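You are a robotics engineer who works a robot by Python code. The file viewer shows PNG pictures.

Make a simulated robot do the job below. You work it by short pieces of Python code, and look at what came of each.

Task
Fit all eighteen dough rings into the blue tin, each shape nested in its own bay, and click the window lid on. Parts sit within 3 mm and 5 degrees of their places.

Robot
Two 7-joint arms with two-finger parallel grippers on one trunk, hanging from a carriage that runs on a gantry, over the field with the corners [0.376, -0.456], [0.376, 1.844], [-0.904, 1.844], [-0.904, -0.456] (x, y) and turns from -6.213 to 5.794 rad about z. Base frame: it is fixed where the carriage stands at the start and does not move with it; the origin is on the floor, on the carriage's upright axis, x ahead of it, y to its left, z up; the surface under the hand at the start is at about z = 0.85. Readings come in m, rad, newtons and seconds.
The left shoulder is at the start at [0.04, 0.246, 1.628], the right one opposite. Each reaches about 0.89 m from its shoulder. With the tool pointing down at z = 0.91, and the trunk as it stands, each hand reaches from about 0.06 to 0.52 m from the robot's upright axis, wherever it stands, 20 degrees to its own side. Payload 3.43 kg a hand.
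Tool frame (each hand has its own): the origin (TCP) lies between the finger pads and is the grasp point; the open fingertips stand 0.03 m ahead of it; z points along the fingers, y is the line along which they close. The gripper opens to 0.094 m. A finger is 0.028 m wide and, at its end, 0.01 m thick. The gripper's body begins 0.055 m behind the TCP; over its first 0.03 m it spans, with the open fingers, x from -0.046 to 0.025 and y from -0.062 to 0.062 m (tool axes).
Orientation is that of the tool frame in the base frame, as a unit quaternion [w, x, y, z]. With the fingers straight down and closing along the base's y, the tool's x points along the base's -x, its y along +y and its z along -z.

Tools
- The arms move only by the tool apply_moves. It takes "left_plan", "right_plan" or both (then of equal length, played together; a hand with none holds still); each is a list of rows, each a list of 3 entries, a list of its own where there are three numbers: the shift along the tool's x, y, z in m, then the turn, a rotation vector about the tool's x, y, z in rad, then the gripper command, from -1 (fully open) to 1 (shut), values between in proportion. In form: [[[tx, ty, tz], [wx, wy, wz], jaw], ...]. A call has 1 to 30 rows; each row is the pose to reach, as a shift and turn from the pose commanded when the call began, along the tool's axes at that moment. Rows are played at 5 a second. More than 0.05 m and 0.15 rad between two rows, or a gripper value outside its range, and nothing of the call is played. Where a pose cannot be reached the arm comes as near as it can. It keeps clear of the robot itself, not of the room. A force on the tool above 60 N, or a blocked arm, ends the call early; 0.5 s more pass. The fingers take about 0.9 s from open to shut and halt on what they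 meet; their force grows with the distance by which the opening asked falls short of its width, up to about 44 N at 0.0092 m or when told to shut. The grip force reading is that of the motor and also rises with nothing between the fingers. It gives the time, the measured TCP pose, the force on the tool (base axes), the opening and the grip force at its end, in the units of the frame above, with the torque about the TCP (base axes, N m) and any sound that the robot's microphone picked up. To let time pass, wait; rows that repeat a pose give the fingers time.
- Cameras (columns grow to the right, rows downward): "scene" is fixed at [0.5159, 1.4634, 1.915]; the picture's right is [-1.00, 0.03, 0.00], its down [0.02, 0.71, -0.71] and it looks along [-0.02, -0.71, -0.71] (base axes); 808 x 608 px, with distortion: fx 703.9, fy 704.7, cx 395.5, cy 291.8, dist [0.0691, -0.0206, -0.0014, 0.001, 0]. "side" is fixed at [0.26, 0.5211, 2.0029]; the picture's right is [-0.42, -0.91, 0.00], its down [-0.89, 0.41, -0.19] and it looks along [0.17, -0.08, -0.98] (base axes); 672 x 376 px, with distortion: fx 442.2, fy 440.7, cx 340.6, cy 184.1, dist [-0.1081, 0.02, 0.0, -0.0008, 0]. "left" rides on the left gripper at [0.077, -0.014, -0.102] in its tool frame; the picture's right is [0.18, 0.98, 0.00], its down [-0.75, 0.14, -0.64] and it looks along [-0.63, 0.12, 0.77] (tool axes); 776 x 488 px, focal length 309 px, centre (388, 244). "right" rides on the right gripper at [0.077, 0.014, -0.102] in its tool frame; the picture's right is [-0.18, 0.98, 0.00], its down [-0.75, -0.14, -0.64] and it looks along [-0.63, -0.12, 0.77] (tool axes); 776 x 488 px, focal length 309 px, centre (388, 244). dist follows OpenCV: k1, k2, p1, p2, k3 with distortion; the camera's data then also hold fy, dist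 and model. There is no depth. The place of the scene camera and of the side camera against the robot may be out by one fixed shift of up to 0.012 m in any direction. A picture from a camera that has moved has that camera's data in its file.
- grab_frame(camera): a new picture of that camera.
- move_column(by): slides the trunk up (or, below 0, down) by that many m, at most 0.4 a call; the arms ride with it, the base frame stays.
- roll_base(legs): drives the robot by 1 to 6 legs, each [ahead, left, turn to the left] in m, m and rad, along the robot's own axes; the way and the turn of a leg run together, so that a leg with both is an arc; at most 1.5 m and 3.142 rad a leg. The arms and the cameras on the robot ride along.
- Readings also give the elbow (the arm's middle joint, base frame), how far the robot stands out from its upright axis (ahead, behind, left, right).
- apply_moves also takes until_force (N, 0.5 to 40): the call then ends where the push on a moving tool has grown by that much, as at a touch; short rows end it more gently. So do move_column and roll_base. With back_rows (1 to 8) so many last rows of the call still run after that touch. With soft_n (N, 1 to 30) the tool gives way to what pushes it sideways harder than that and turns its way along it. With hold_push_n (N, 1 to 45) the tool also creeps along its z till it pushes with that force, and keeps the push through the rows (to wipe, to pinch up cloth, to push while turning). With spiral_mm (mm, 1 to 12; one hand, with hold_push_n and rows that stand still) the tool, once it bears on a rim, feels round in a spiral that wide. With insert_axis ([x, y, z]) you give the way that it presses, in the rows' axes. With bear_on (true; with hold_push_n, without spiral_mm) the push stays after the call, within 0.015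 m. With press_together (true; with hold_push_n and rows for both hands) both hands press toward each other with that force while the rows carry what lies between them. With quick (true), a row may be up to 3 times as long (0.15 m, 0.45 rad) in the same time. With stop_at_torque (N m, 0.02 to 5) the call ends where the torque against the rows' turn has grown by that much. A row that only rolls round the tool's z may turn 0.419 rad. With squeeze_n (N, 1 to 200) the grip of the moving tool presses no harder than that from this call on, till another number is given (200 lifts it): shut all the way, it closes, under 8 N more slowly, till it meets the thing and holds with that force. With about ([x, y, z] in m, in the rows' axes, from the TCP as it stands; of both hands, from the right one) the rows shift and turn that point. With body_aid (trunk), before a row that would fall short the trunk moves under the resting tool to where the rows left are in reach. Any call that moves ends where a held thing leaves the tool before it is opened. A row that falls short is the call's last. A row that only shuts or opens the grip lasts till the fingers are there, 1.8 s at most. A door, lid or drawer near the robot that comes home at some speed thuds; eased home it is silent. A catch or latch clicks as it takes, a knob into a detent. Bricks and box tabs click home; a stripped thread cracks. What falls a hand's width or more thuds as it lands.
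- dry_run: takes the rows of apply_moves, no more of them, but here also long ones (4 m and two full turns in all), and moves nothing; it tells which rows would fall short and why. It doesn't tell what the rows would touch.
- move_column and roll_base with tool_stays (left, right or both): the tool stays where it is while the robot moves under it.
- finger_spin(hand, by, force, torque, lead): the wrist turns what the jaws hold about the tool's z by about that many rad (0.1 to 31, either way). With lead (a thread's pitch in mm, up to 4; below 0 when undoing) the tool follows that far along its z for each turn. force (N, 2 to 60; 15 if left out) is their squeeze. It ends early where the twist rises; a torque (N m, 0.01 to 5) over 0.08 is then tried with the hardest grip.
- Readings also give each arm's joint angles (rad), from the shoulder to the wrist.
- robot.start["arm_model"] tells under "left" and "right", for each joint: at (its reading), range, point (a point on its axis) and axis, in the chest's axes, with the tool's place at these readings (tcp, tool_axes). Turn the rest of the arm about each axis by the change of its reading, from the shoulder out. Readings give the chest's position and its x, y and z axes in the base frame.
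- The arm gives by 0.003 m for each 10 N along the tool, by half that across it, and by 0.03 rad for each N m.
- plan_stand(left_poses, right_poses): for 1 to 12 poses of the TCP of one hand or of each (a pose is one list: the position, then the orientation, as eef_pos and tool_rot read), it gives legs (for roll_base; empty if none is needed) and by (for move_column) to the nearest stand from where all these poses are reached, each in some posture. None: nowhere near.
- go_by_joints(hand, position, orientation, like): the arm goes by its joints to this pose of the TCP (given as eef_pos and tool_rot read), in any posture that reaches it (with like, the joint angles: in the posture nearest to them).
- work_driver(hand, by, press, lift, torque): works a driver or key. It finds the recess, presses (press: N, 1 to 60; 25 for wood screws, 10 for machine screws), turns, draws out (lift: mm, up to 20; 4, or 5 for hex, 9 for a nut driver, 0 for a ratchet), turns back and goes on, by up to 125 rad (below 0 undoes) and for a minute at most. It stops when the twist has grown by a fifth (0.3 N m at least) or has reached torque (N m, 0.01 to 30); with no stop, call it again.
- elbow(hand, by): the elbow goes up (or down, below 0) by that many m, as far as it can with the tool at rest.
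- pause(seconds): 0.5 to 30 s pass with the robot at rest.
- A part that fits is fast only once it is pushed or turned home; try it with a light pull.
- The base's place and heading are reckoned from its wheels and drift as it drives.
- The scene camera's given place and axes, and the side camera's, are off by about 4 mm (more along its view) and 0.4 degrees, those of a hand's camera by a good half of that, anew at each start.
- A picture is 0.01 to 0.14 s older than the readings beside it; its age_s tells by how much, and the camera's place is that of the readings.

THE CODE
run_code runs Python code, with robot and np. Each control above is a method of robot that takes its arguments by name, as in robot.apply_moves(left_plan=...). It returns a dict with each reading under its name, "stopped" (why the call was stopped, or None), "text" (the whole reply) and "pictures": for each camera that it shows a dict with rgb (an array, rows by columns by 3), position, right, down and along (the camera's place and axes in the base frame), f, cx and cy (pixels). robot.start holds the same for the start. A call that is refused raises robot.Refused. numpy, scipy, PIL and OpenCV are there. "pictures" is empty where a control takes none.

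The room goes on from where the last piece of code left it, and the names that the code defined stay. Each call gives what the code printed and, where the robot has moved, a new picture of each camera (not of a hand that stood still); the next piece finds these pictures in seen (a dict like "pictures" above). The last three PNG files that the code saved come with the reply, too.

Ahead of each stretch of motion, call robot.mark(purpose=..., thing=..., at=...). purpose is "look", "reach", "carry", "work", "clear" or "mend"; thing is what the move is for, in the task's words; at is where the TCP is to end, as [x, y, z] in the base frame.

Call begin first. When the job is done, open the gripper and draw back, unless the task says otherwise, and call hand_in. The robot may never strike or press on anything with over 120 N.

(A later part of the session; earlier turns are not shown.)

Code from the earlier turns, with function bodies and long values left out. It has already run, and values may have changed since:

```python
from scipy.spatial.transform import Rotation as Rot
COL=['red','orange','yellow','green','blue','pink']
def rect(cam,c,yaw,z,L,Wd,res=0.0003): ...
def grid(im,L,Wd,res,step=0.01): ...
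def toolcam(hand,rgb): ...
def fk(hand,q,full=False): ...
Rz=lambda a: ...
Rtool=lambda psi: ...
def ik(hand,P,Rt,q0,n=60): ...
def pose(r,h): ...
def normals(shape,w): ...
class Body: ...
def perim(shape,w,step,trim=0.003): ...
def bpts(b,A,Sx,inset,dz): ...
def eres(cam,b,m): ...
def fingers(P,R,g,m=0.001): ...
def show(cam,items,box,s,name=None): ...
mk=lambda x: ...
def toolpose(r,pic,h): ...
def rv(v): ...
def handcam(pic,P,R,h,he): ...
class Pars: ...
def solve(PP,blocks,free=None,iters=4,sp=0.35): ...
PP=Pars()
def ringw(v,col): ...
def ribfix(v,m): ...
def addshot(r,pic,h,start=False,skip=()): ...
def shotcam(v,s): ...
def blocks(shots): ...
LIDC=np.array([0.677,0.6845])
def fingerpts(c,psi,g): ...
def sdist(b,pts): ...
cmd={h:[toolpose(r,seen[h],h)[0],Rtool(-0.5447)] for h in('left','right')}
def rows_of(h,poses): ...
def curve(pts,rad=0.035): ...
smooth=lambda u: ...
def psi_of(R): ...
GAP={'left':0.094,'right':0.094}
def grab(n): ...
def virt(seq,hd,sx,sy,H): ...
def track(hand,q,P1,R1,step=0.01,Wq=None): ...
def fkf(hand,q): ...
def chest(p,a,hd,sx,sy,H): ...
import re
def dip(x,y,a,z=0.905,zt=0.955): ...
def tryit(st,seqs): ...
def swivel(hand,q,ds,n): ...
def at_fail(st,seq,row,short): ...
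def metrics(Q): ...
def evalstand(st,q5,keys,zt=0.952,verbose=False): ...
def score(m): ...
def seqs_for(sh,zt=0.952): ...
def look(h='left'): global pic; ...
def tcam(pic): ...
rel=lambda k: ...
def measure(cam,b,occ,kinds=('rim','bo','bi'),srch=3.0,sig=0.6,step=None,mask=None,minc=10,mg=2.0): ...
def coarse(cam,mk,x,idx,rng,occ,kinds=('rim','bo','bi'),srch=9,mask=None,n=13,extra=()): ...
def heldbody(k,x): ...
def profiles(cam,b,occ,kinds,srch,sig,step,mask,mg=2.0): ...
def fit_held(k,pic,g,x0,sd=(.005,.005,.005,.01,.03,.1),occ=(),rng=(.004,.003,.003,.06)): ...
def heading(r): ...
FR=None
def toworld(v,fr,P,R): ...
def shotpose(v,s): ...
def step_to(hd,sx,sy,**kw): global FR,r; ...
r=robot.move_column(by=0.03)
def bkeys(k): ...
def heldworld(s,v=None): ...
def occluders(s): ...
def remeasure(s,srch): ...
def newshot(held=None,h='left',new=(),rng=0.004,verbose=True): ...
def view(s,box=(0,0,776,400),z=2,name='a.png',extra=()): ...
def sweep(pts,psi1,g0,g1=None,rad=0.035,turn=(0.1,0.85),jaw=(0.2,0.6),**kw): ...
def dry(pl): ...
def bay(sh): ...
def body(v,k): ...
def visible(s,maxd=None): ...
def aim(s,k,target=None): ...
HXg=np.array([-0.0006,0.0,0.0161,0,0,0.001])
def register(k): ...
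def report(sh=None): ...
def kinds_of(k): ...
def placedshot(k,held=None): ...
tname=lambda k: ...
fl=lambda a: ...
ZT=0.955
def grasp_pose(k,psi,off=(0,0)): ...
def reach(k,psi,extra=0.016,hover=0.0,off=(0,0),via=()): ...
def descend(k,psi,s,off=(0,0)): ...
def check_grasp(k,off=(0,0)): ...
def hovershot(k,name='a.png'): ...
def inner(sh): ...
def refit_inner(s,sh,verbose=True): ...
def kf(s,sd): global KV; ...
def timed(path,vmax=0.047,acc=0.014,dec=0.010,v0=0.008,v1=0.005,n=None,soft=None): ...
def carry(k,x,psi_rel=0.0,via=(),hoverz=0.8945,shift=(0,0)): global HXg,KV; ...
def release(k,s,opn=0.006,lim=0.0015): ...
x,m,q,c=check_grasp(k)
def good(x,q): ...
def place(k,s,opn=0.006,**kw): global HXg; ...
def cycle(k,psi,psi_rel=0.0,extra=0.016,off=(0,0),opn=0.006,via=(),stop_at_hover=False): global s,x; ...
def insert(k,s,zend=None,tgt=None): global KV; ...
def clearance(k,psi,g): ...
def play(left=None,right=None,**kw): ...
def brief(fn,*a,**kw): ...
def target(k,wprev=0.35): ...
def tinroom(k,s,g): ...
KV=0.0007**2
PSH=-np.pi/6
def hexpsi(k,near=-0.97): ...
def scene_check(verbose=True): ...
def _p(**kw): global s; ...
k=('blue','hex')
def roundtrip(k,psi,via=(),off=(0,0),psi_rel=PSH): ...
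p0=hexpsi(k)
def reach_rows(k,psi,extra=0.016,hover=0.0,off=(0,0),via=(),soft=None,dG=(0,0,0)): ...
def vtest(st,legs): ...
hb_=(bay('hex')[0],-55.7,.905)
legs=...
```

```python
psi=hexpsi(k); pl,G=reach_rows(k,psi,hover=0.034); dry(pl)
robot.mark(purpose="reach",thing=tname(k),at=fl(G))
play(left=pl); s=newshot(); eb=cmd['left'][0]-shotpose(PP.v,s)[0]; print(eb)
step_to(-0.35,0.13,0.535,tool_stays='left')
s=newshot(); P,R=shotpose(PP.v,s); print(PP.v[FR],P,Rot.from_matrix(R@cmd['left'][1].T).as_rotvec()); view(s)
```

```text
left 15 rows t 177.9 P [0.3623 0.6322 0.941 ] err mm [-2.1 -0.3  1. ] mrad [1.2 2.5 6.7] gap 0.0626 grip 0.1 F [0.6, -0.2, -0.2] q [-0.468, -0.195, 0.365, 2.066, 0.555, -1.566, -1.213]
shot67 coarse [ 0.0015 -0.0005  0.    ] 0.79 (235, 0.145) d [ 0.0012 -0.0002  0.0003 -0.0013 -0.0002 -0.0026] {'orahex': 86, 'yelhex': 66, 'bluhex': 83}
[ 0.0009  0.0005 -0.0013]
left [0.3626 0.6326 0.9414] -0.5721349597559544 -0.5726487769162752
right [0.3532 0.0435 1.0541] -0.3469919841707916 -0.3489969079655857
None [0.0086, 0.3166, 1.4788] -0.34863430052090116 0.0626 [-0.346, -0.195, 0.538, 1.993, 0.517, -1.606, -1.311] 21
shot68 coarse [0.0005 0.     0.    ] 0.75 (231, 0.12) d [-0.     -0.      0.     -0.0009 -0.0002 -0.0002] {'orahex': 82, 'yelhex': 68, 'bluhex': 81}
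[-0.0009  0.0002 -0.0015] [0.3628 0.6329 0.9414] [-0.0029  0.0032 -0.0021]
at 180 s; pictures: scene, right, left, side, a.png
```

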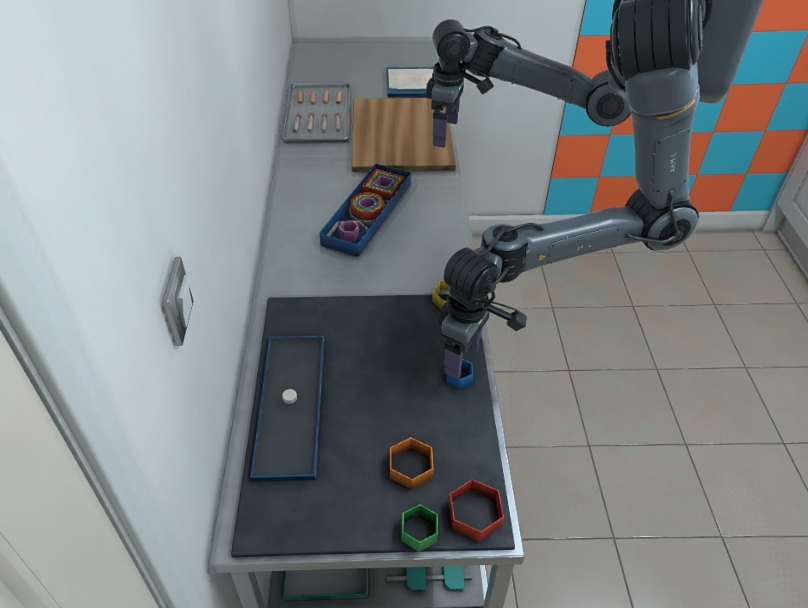

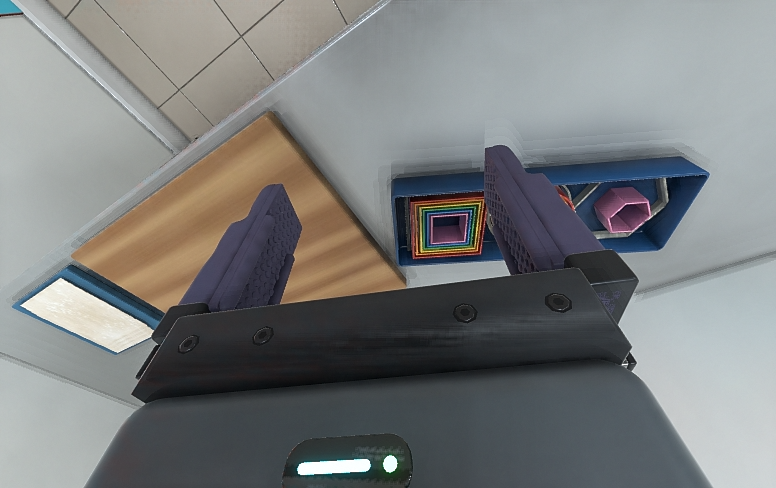

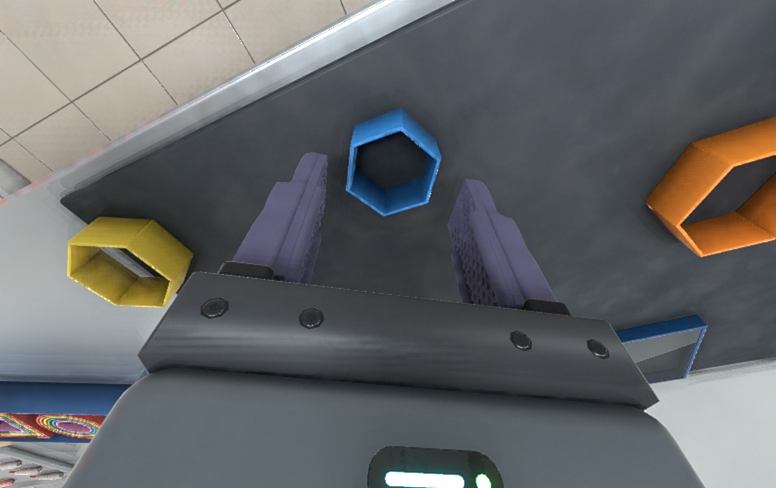

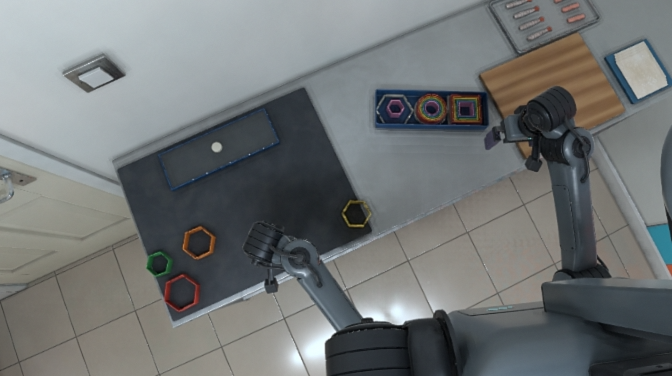

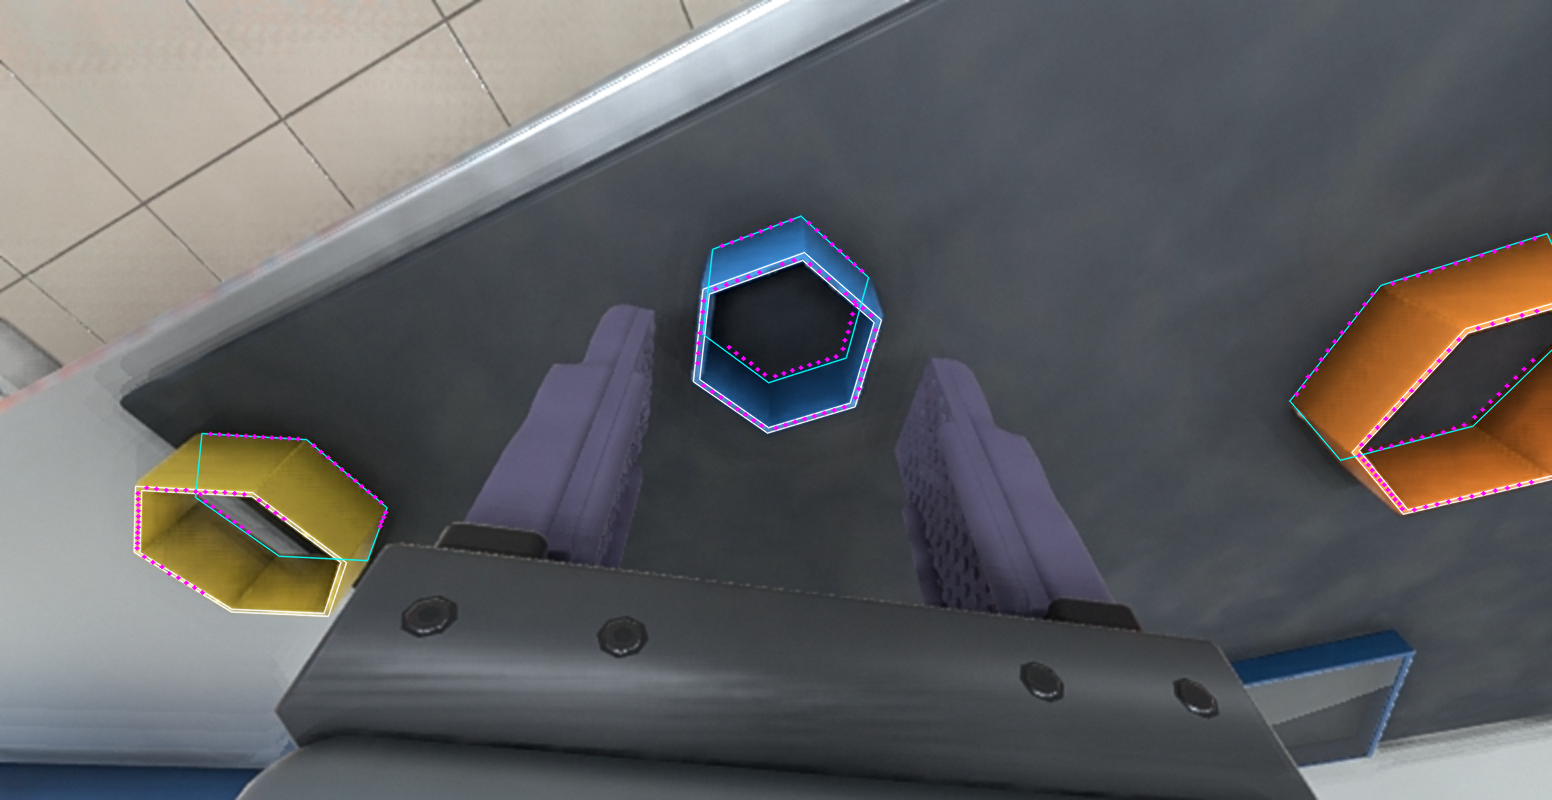

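```python
def descend(k,psi,s,off=(0,0)):
    G=grasp_pose(k,psi,off); P,R=shotpose(PP.v,s); cmd['left'][0]=P.copy()
    pl=[(p,Rtool(psi),GAP['left']) for p in timed(curve([P,[G[0],G[1],P[2]-0.012],G],0.004))]; dry(pl)
    robot.mark(purpose="reach",thing=tname(k),at=fl(G))
    play(left=pl)
def _go():
    global s,KV
    descend(k,psi,s); x,m,q,c=check_grasp(k)
    if good(x,q): KV=0.0017**2; s=carry(k,x,PSH)
brief(_go)
```

```text
left 3 rows t 181.4 P [0.3644 0.6327 0.9058] err mm [ 0.   0.1 -0.2] mrad [-2.4  1.1 -3. ] gap 0.0626 grip 0.0 F [0.3, 0.1, 0.6] q [-0.232, -0.225, 0.555, 1.838, 0.934, -1.492, -1.747]
between fingers [ 0.0004 -0.      0.0149 -0.0059  0.0006  1.5775] (0.78, 170, 0.118) expected [-0.     -0.0001  0.0158]
left 18 rows t 185.9 P [0.5783 0.2075 0.9396] err mm [-0.9 -1.1  0.2] mrad [ 0.4  6.  -1.8] gap 0.0473 grip 16.5 F [-1.0, -0.6, 0.8] q [0.574, -0.26, -0.175, 0.796, 0.646, -1.375, -0.969]
in hand [-0.0005  0.0001  0.0155 -0.0032 -0.0058  1.5706] (0.58, 105, 0.251) was [0.0004 0.0149]
   pink hex off (along, across) mm [-1.  -0.5] turn 0.3 dz -0.2
vision err [-1.  -1.5 -0.6] aim mm [1.2 1.6 0. ] deg 0.0 bottom 0.894
  stop error mm [-1.  -1.5 -0.5] gain 0.71
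at 186 s; pictures: scene, left, side, a.png
```

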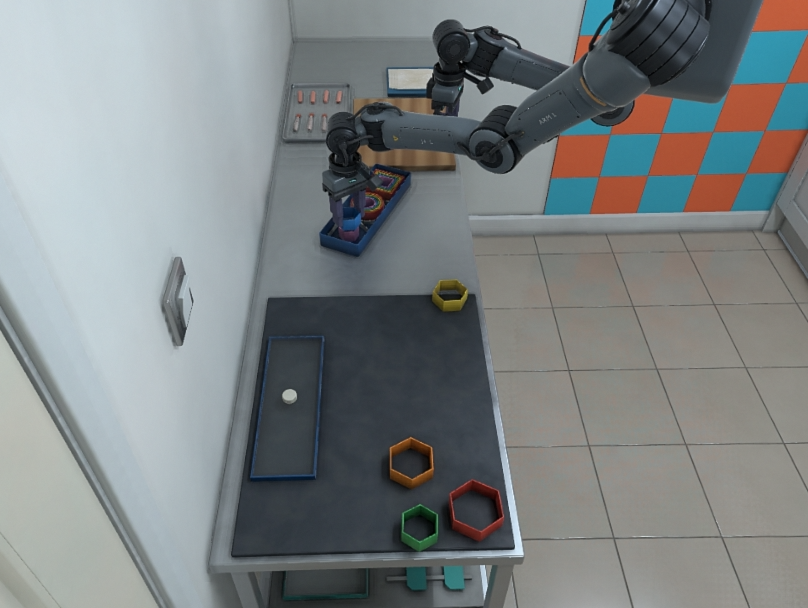

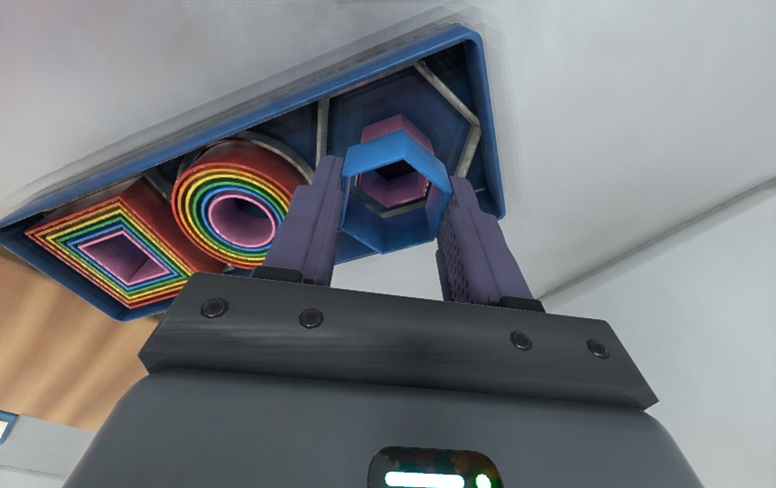

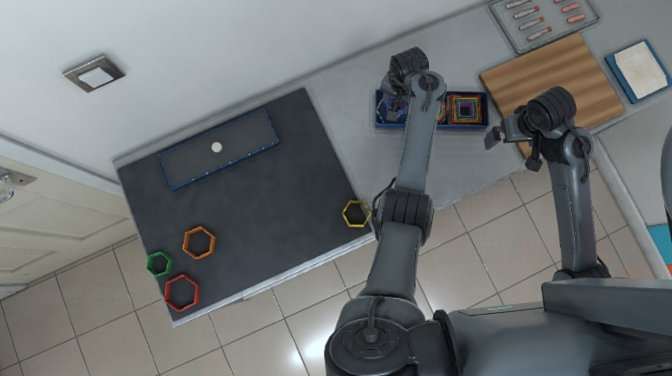

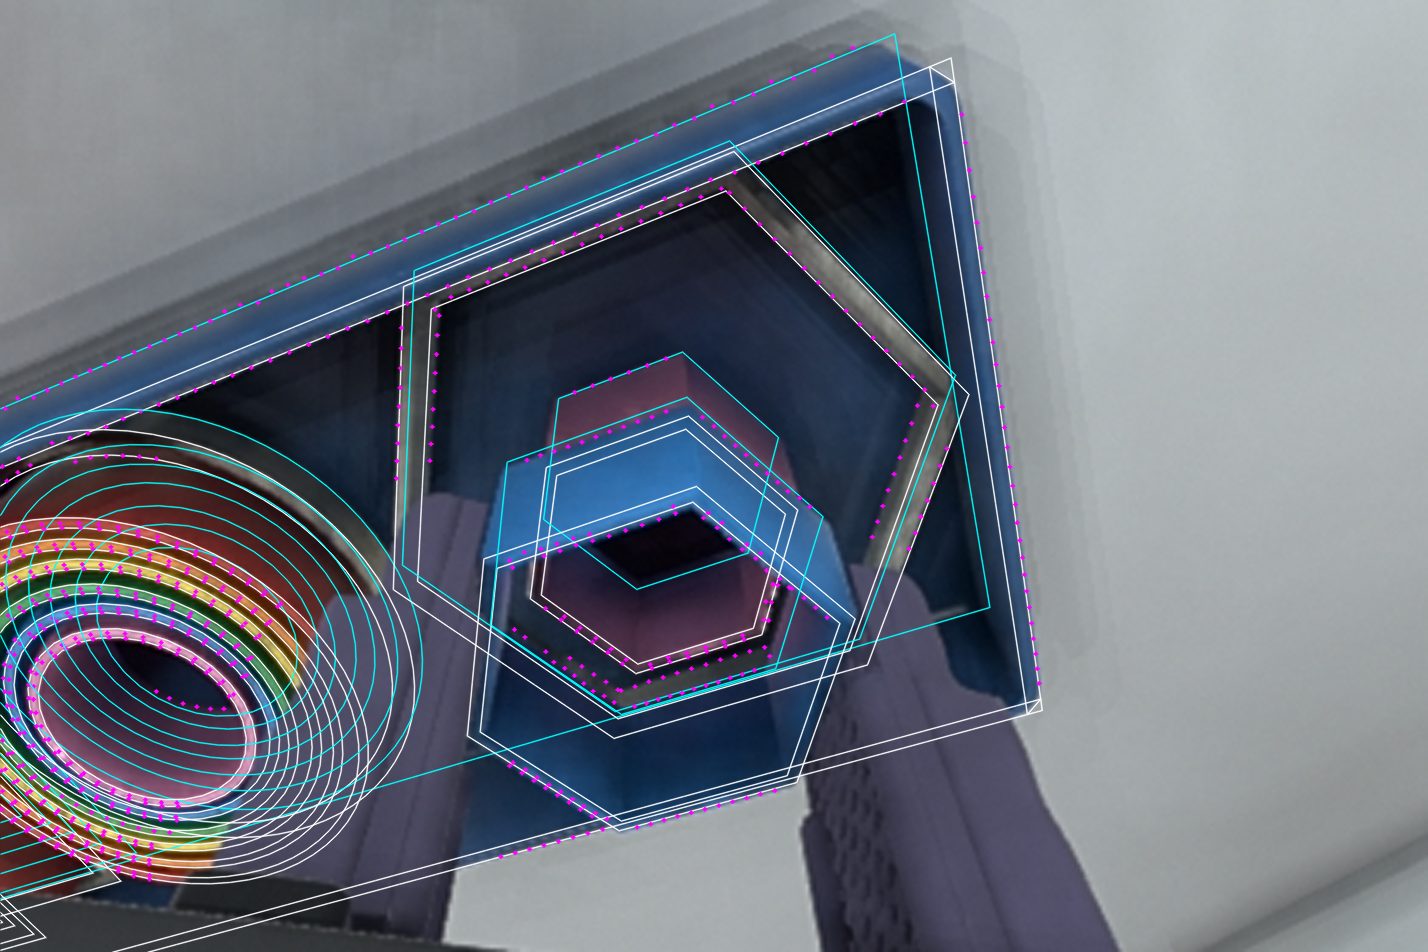

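```python
HXg[0]=-0.0002; HXg[2]=0.0151; s['held']=(k,HXg)
brief(_p)
```

```text
left 10 rows t 188.2 P [0.5787 0.2092 0.9035] err mm [-0.3  0.1 -0.4] mrad [-0.1  6.2 -2.7] gap 0.0473 grip 17.2 F [-1.3, 0.0, 0.2] q [0.616, -0.272, -0.087, 0.63, 0.536, -1.237, -0.904]
in hand [-0.0002  0.0001  0.0149 -0.008  -0.0039  1.5762] (0.66, 105, 0.093) was [-0.0002  0.0151]
vision err [-0.5  0.1 -0.5] aim mm [ 0.5 -0.1  0. ] deg -0.01 bottom 0.8583
  stop error mm [-0.5  0.1 -0.5] gain 0.70
before letting go: off [0.5 0.3 0. ] above floor 0.1
left 1 rows t 188.9 P [0.5789 0.2092 0.9036] err mm [ 0.3 -0.   0.1] mrad [-1.7  5.4 -2.7] gap 0.0533 grip 0.1 F [-0.6, -0.7, 0.2] q [0.616, -0.272, -0.086, 0.63, 0.536, -1.237, -0.904]
   pink hex off (along, across) mm [-1.  -0.5] turn 0.3 dz -0.2
   blue hex off (along, across) mm [-0.3  0.2] turn 0.3 dz 0.1
at 189 s; pictures: scene, left, side, a.png
```

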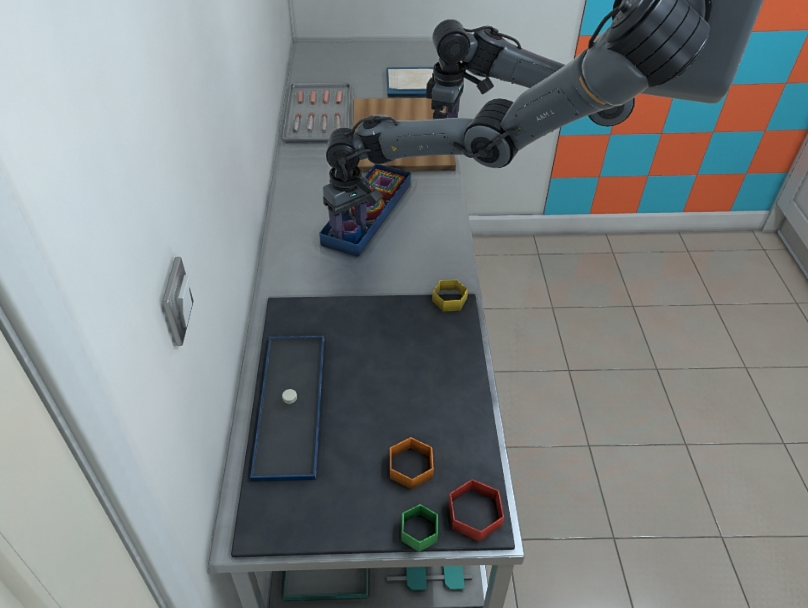

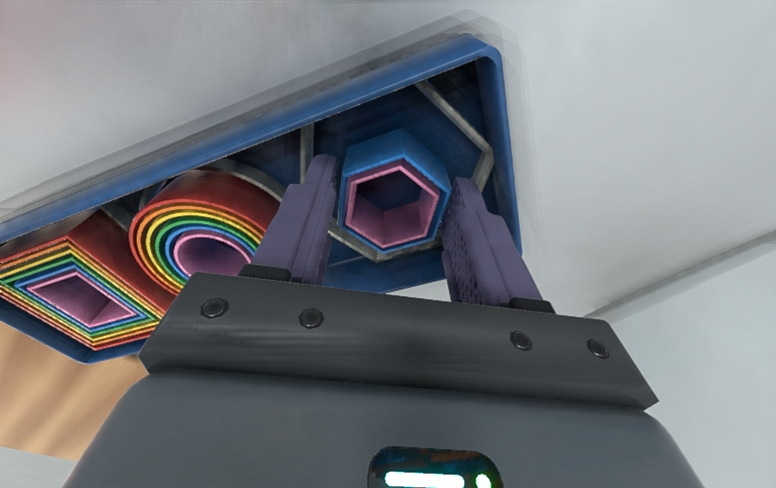

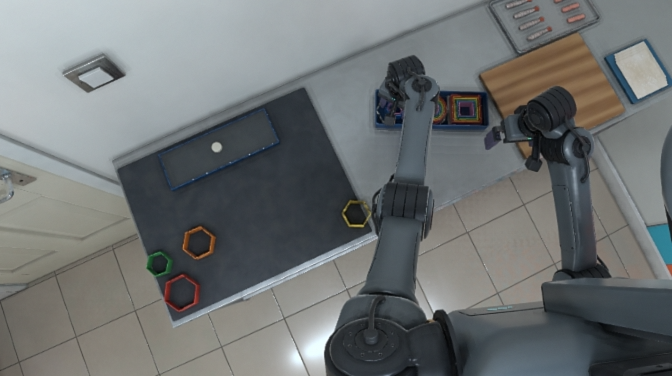

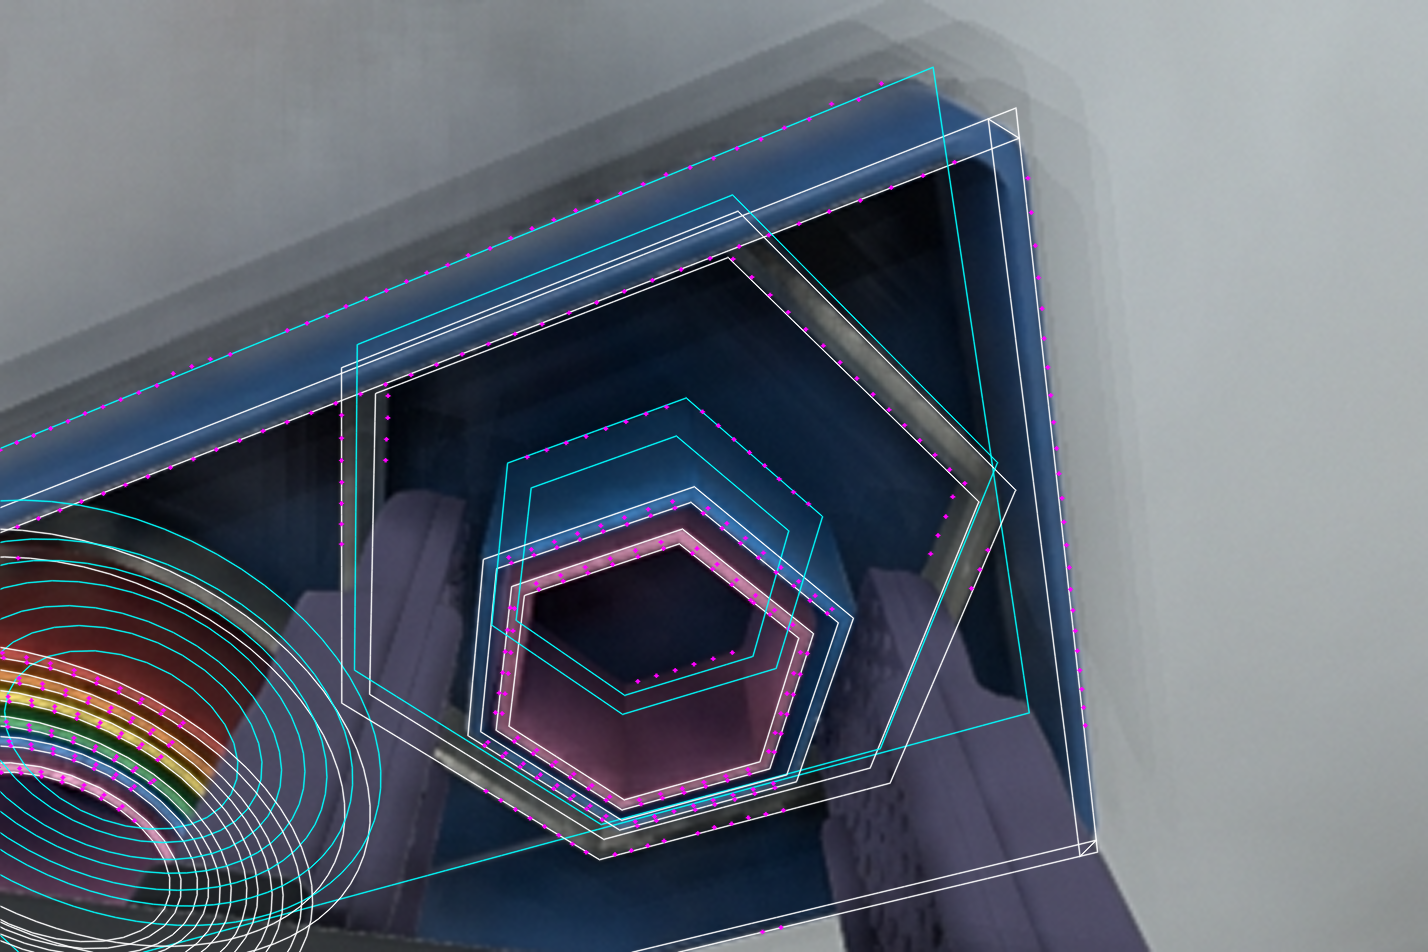

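```python
cmd['left'][1]=rv([-0.001,0.003,-0.0025])@cmd['left'][1]
def cycle(k,psi,psi_rel=0.0,extra=0.016,off=(0,0),opn=0.006,via=(),stop_at_hover=False):
    global s,x
    if k in scene_check(): print('target not where expected'); return
    s=reach(k,psi,extra=extra,off=off,via=via)
    if r['stopped'] or r['short']: return
    x,m,q,c=check_grasp(k); xx=x.copy(); xx[0]-=off[0]
    if not good(xx,q):
        show(c,[(heldbody(k,x),m)],(200,40,600,320),3.5,'a.png'); print('grasp check failed'); return
    s=carry(k,x,psi_rel,via=via[::-1])
    d,dpsi,zb=aim(s,k,target(k)); x2=s['x2']
    if r['stopped'] or r['short'] or r['left_grip_force']<8 or abs(x2[0]-HXg[0])>0.0015 or abs(x2[2]-HXg[2])>0.002 or np.linalg.norm(d)>0.003 or abs(x2[4])>0.03 or stop_at_hover:
        print('waiting at the hover'); return
    HXg[0]+=0.6*(x2[0]-HXg[0]); s['held']=(k,HXg)
    s=place(k,s,opn)
k=('green','hex'); brief(cycle,k,hexpsi(k),psi_rel=PSH)
```

```text
scene check, doubtful: []
left 21 rows t 193.6 P [0.454  0.936  0.9075] err mm [-1.5 -0.5  1.5] mrad [-3.7  0.2 -1.4] gap 0.0703 grip 0.1 F [-0.2, -0.3, -0.1] q [0.222, 0.386, 1.201, 0.981, 0.436, -1.403, -1.908]
vision err mm [-1.8  0.2  1. ] ring samples 86 ring res 0.11
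between fingers [-0.0016  0.0008  0.0168 -0.0066  0.0047  1.5763] (0.76, 205, 0.184) expected [-0.0009  0.0013  0.0175]
left 23 rows t 199.2 P [0.5783 0.2112 0.9434] err mm [0.3 0.6 2. ] mrad [ 0.2 -3.3 -4.9] gap 0.0551 grip 17.8 F [-0.6, -0.1, -0.4] q [0.553, -0.244, -0.197, 0.841, 0.635, -1.4, -0.956]
in hand [-0.0019 -0.      0.0172 -0.0041  0.0045  1.57  ] (0.51, 110, 0.319) was [-0.0016  0.0168]
vision err [0.1 0.5 1. ] aim mm [-0.2 -0.3  0. ] deg 0.13 bottom 0.8954
  stop error mm [0.1 0.4 0.9] gain 0.21
left 10 rows t 201.6 P [0.5781 0.2098 0.9073] err mm [ 0.4 -1.   1.6] mrad [-0.3 -2.  -4.4] gap 0.0551 grip 17.3 F [-0.9, 0.5, 0.1] q [0.597, -0.265, -0.11, 0.672, 0.534, -1.26, -0.897]
in hand [-0.0017 -0.0002  0.0165  0.0106 -0.0087  1.5651] (0.56, 113, 0.146) was [-0.0018  0.0168]
vision err [ 0.4 -0.9  1.4] aim mm [-0.3  0.9  0. ] deg 0.11 bottom 0.8602
  stop error mm [ 0.4 -0.9  1.4] gain 0.41
before letting go: off [-0.2  0.9  0. ] above floor 2.0
left 1 rows t 202.6 P [0.578  0.2099 0.9072] err mm [ 0.1 -0.5  1. ] mrad [-0.3 -1.9 -4.3] gap 0.0609 grip 0.0 F [-0.2, 0.1, 0.1] q [0.597, -0.265, -0.11, 0.672, 0.534, -1.26, -0.897]
   pink hex off (along, across) mm [-1.  -0.3] turn 0.2 dz -0.1
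   blue hex off (along, across) mm [-0.3  0.2] turn 0.4 dz 0.1
   green hex off (along, across) mm [ 0.9 -0. ] turn 0.1 dz 0.0
at 203 s; pictures: scene, left, side, a.png
```

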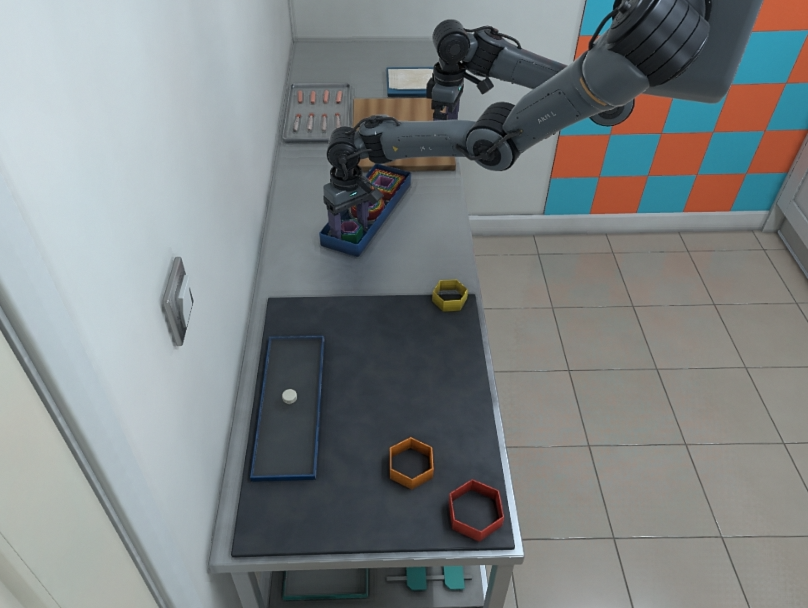

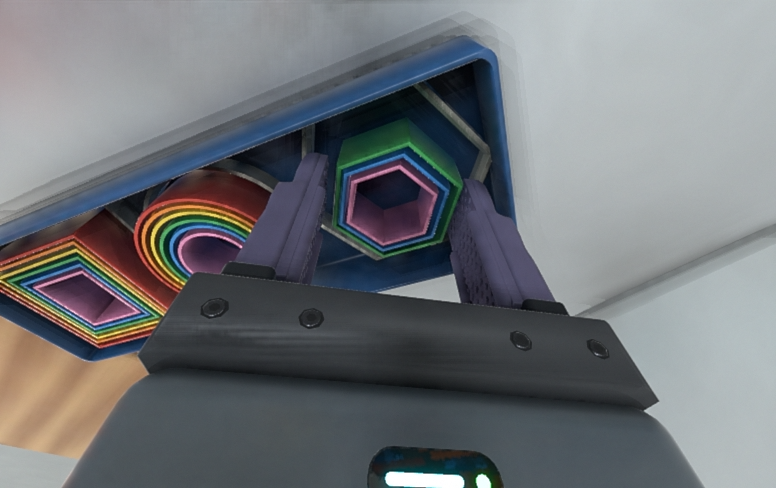

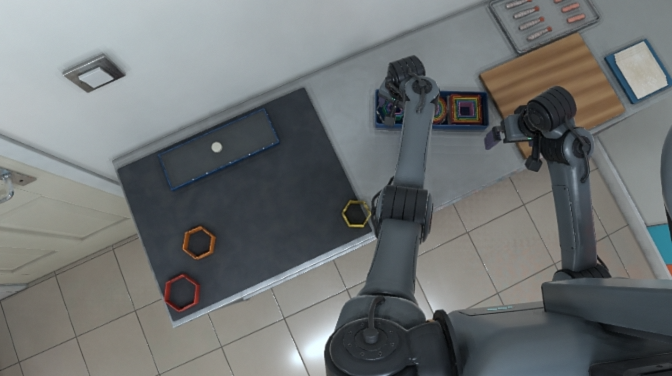

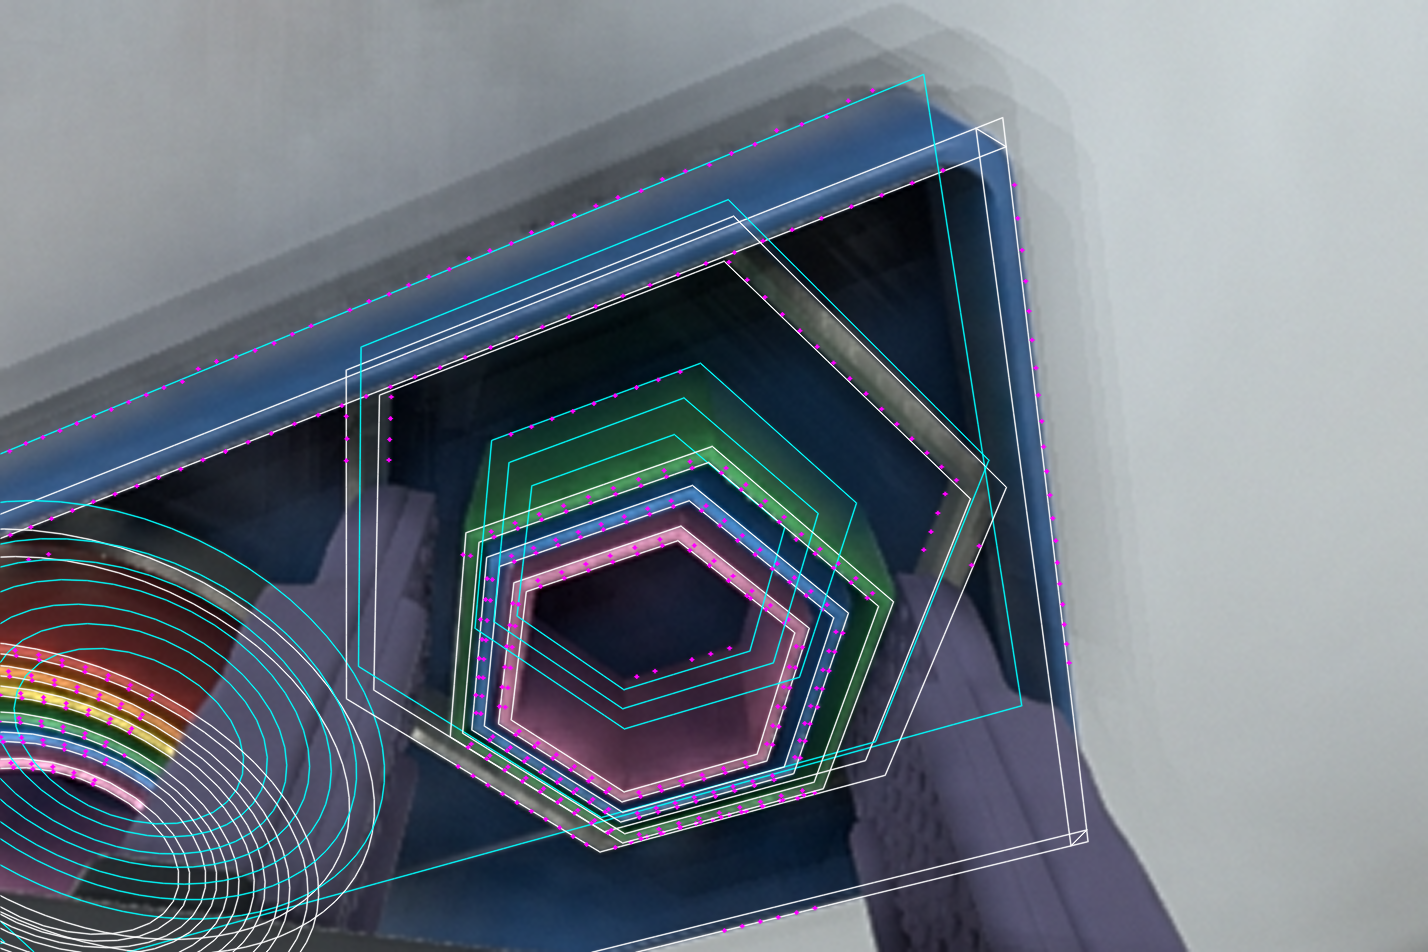

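```python
import inspect
print(cmd['left'][0], np.degrees(psi_of(cmd['left'][1])), GAP)
```

```text
[0.5779 0.2104 0.9062] -55.68382155749571 {'left': np.float64(0.06091756461829468), 'right': 0.094}
at 203 s; pictures: none, as the robot has not moved
```

```python
k=('yellow','hex'); print(np.degrees(hexpsi(k)), clearance(k,hexpsi(k),ringw(PP.v,k[0])+0.016))
brief(cycle,k,hexpsi(k),psi_rel=PSH,stop_at_hover=True)
if s.get('held'): tinroom(k,s,ringw(PP.v,k[0])+0.006)
```

```text
-56.830239931532816 99.0
scene check, doubtful: []
left 12 rows t 205.5 P [0.3642 0.4254 0.9059] err mm [-0.2  1.  -0.1] mrad [-0.7 -2.  -0.6] gap 0.0785 grip 0.0 F [0.1, 0.6, 0.5] q [-0.314, 0.017, -0.246, 1.834, 0.909, -1.494, -1.309]
vision err mm [-0.4  0.8 -0.1] ring samples 92 ring res 0.14
between fingers [-0.001  -0.0001  0.0162 -0.0036  0.0114  1.5746] (0.64, 218, 0.165) expected [-0.0009 -0.0004  0.0159]
left 14 rows t 209.1 P [0.5767 0.2106 0.9406] err mm [-1.9  0.2 -0.1] mrad [-3.  -2.1 -2.8] gap 0.063 grip 15.7 F [0.2, -0.7, 0.2] q [0.56, -0.258, -0.18, 0.822, 0.67, -1.379, -0.995]
in hand [-0.001   0.0001  0.0157  0.0005  0.0113  1.5702] (0.71, 174, 0.238) was [-0.001   0.0162]
   pink hex off (along, across) mm [-1.  -0.2] turn 0.2 dz -0.0
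   blue hex off (along, across) mm [-0.2  0.2] turn 0.3 dz 0.0
   green hex off (along, across) mm [ 1.  -0.1] turn 0.2 dz -0.0
vision err [-1.5 -0.1 -0.7] aim mm [1.4 0.2 0. ] deg 0.07 bottom 0.8939
  stop error mm [-1.5 -0.1 -0.6] gain 0.15
waiting at the hover

finger room mm {'end': 3.3, 'side': 11.5, 'sq': 107.8, 'rd': 15.8}
at 209 s; pictures: scene, left, side, a.png
```

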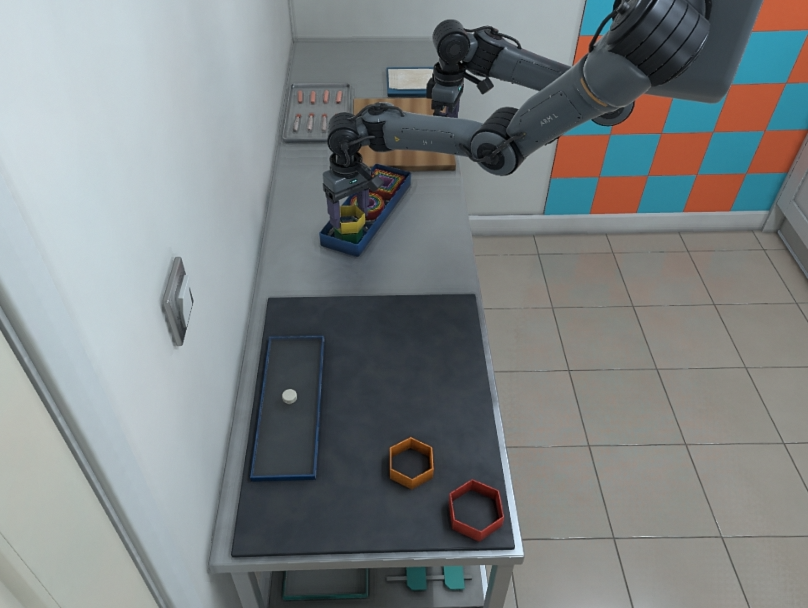

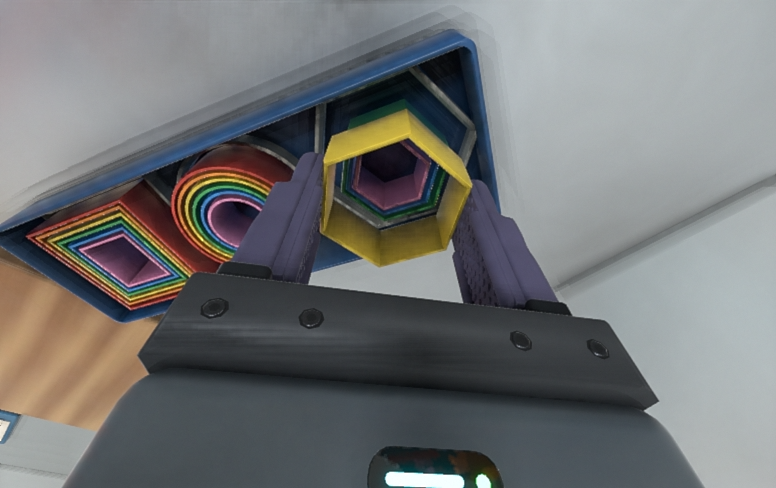

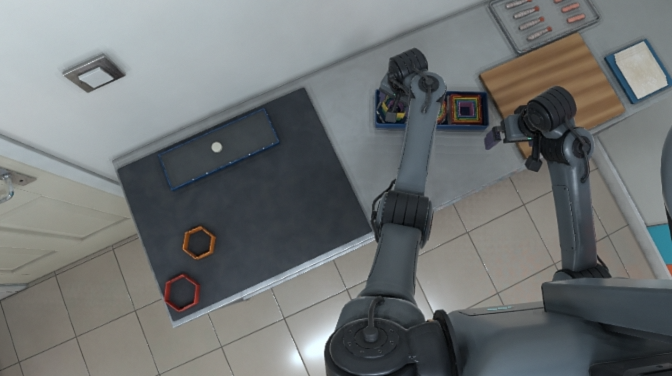

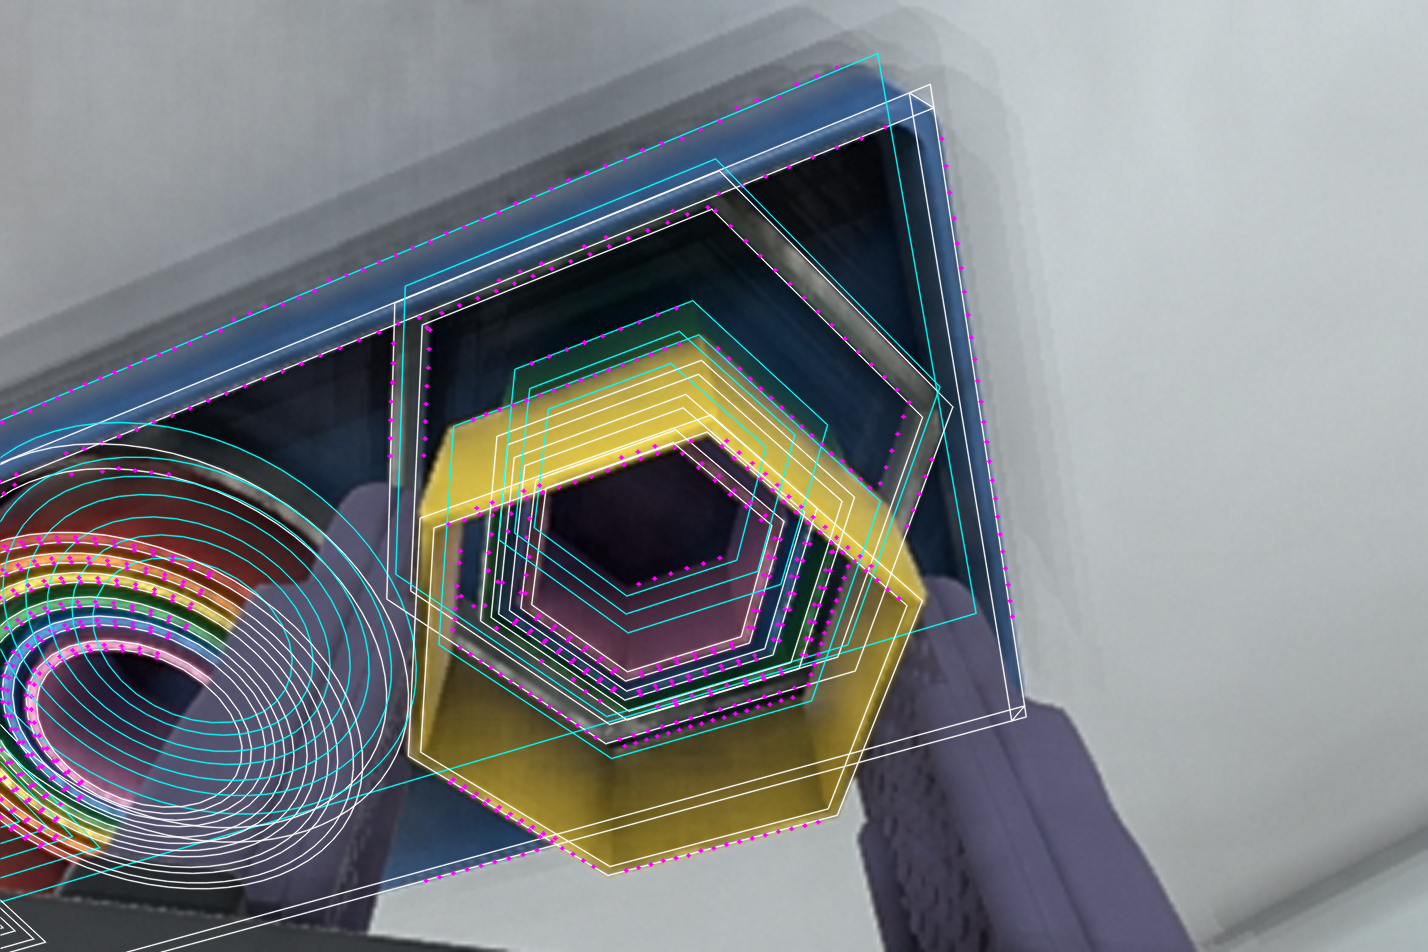

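```python
brief(_p,opn=0.005)
```

```text
left 10 rows t 211.5 P [0.5787 0.2107 0.9057] err mm [0.3 0.2 0.6] mrad [-3.2 -3.3 -1.6] gap 0.063 grip 15.8 F [-0.2, 0.8, -1.0] q [0.602, -0.274, -0.089, 0.658, 0.56, -1.239, -0.929]
in hand [-0.0009  0.0001  0.0154 -0.0027  0.0067  1.5706] (0.62, 141, 0.076) was [-0.001   0.0162]
vision err [-0.1  0.3  0.1] aim mm [ 0.  -0.3  0. ] deg 0.01 bottom 0.8589
  stop error mm [-0.1  0.3  0.1] gain 0.33
before letting go: off [-0.1 -0.7  0. ] above floor 1.0
left 1 rows t 212.7 P [0.5788 0.2106 0.9058] err mm [ 0.4 -0.   0.7] mrad [-3.3 -3.4 -1.6] gap 0.0679 grip 0.0 F [0.0, -0.4, 0.6] q [0.602, -0.274, -0.089, 0.658, 0.56, -1.239, -0.929]
   pink hex off (along, across) mm [-1.  -0.2] turn 0.1 dz 0.0
   blue hex off (along, across) mm [-0.2  0.1] turn 0.3 dz 0.0
   green hex off (along, across) mm [ 1. -0.] turn 0.1 dz -0.1
   yellow hex off (along, across) mm [0.6 0.3] turn -0.1 dz -0.1
at 213 s; pictures: scene, left, side, a.png
```

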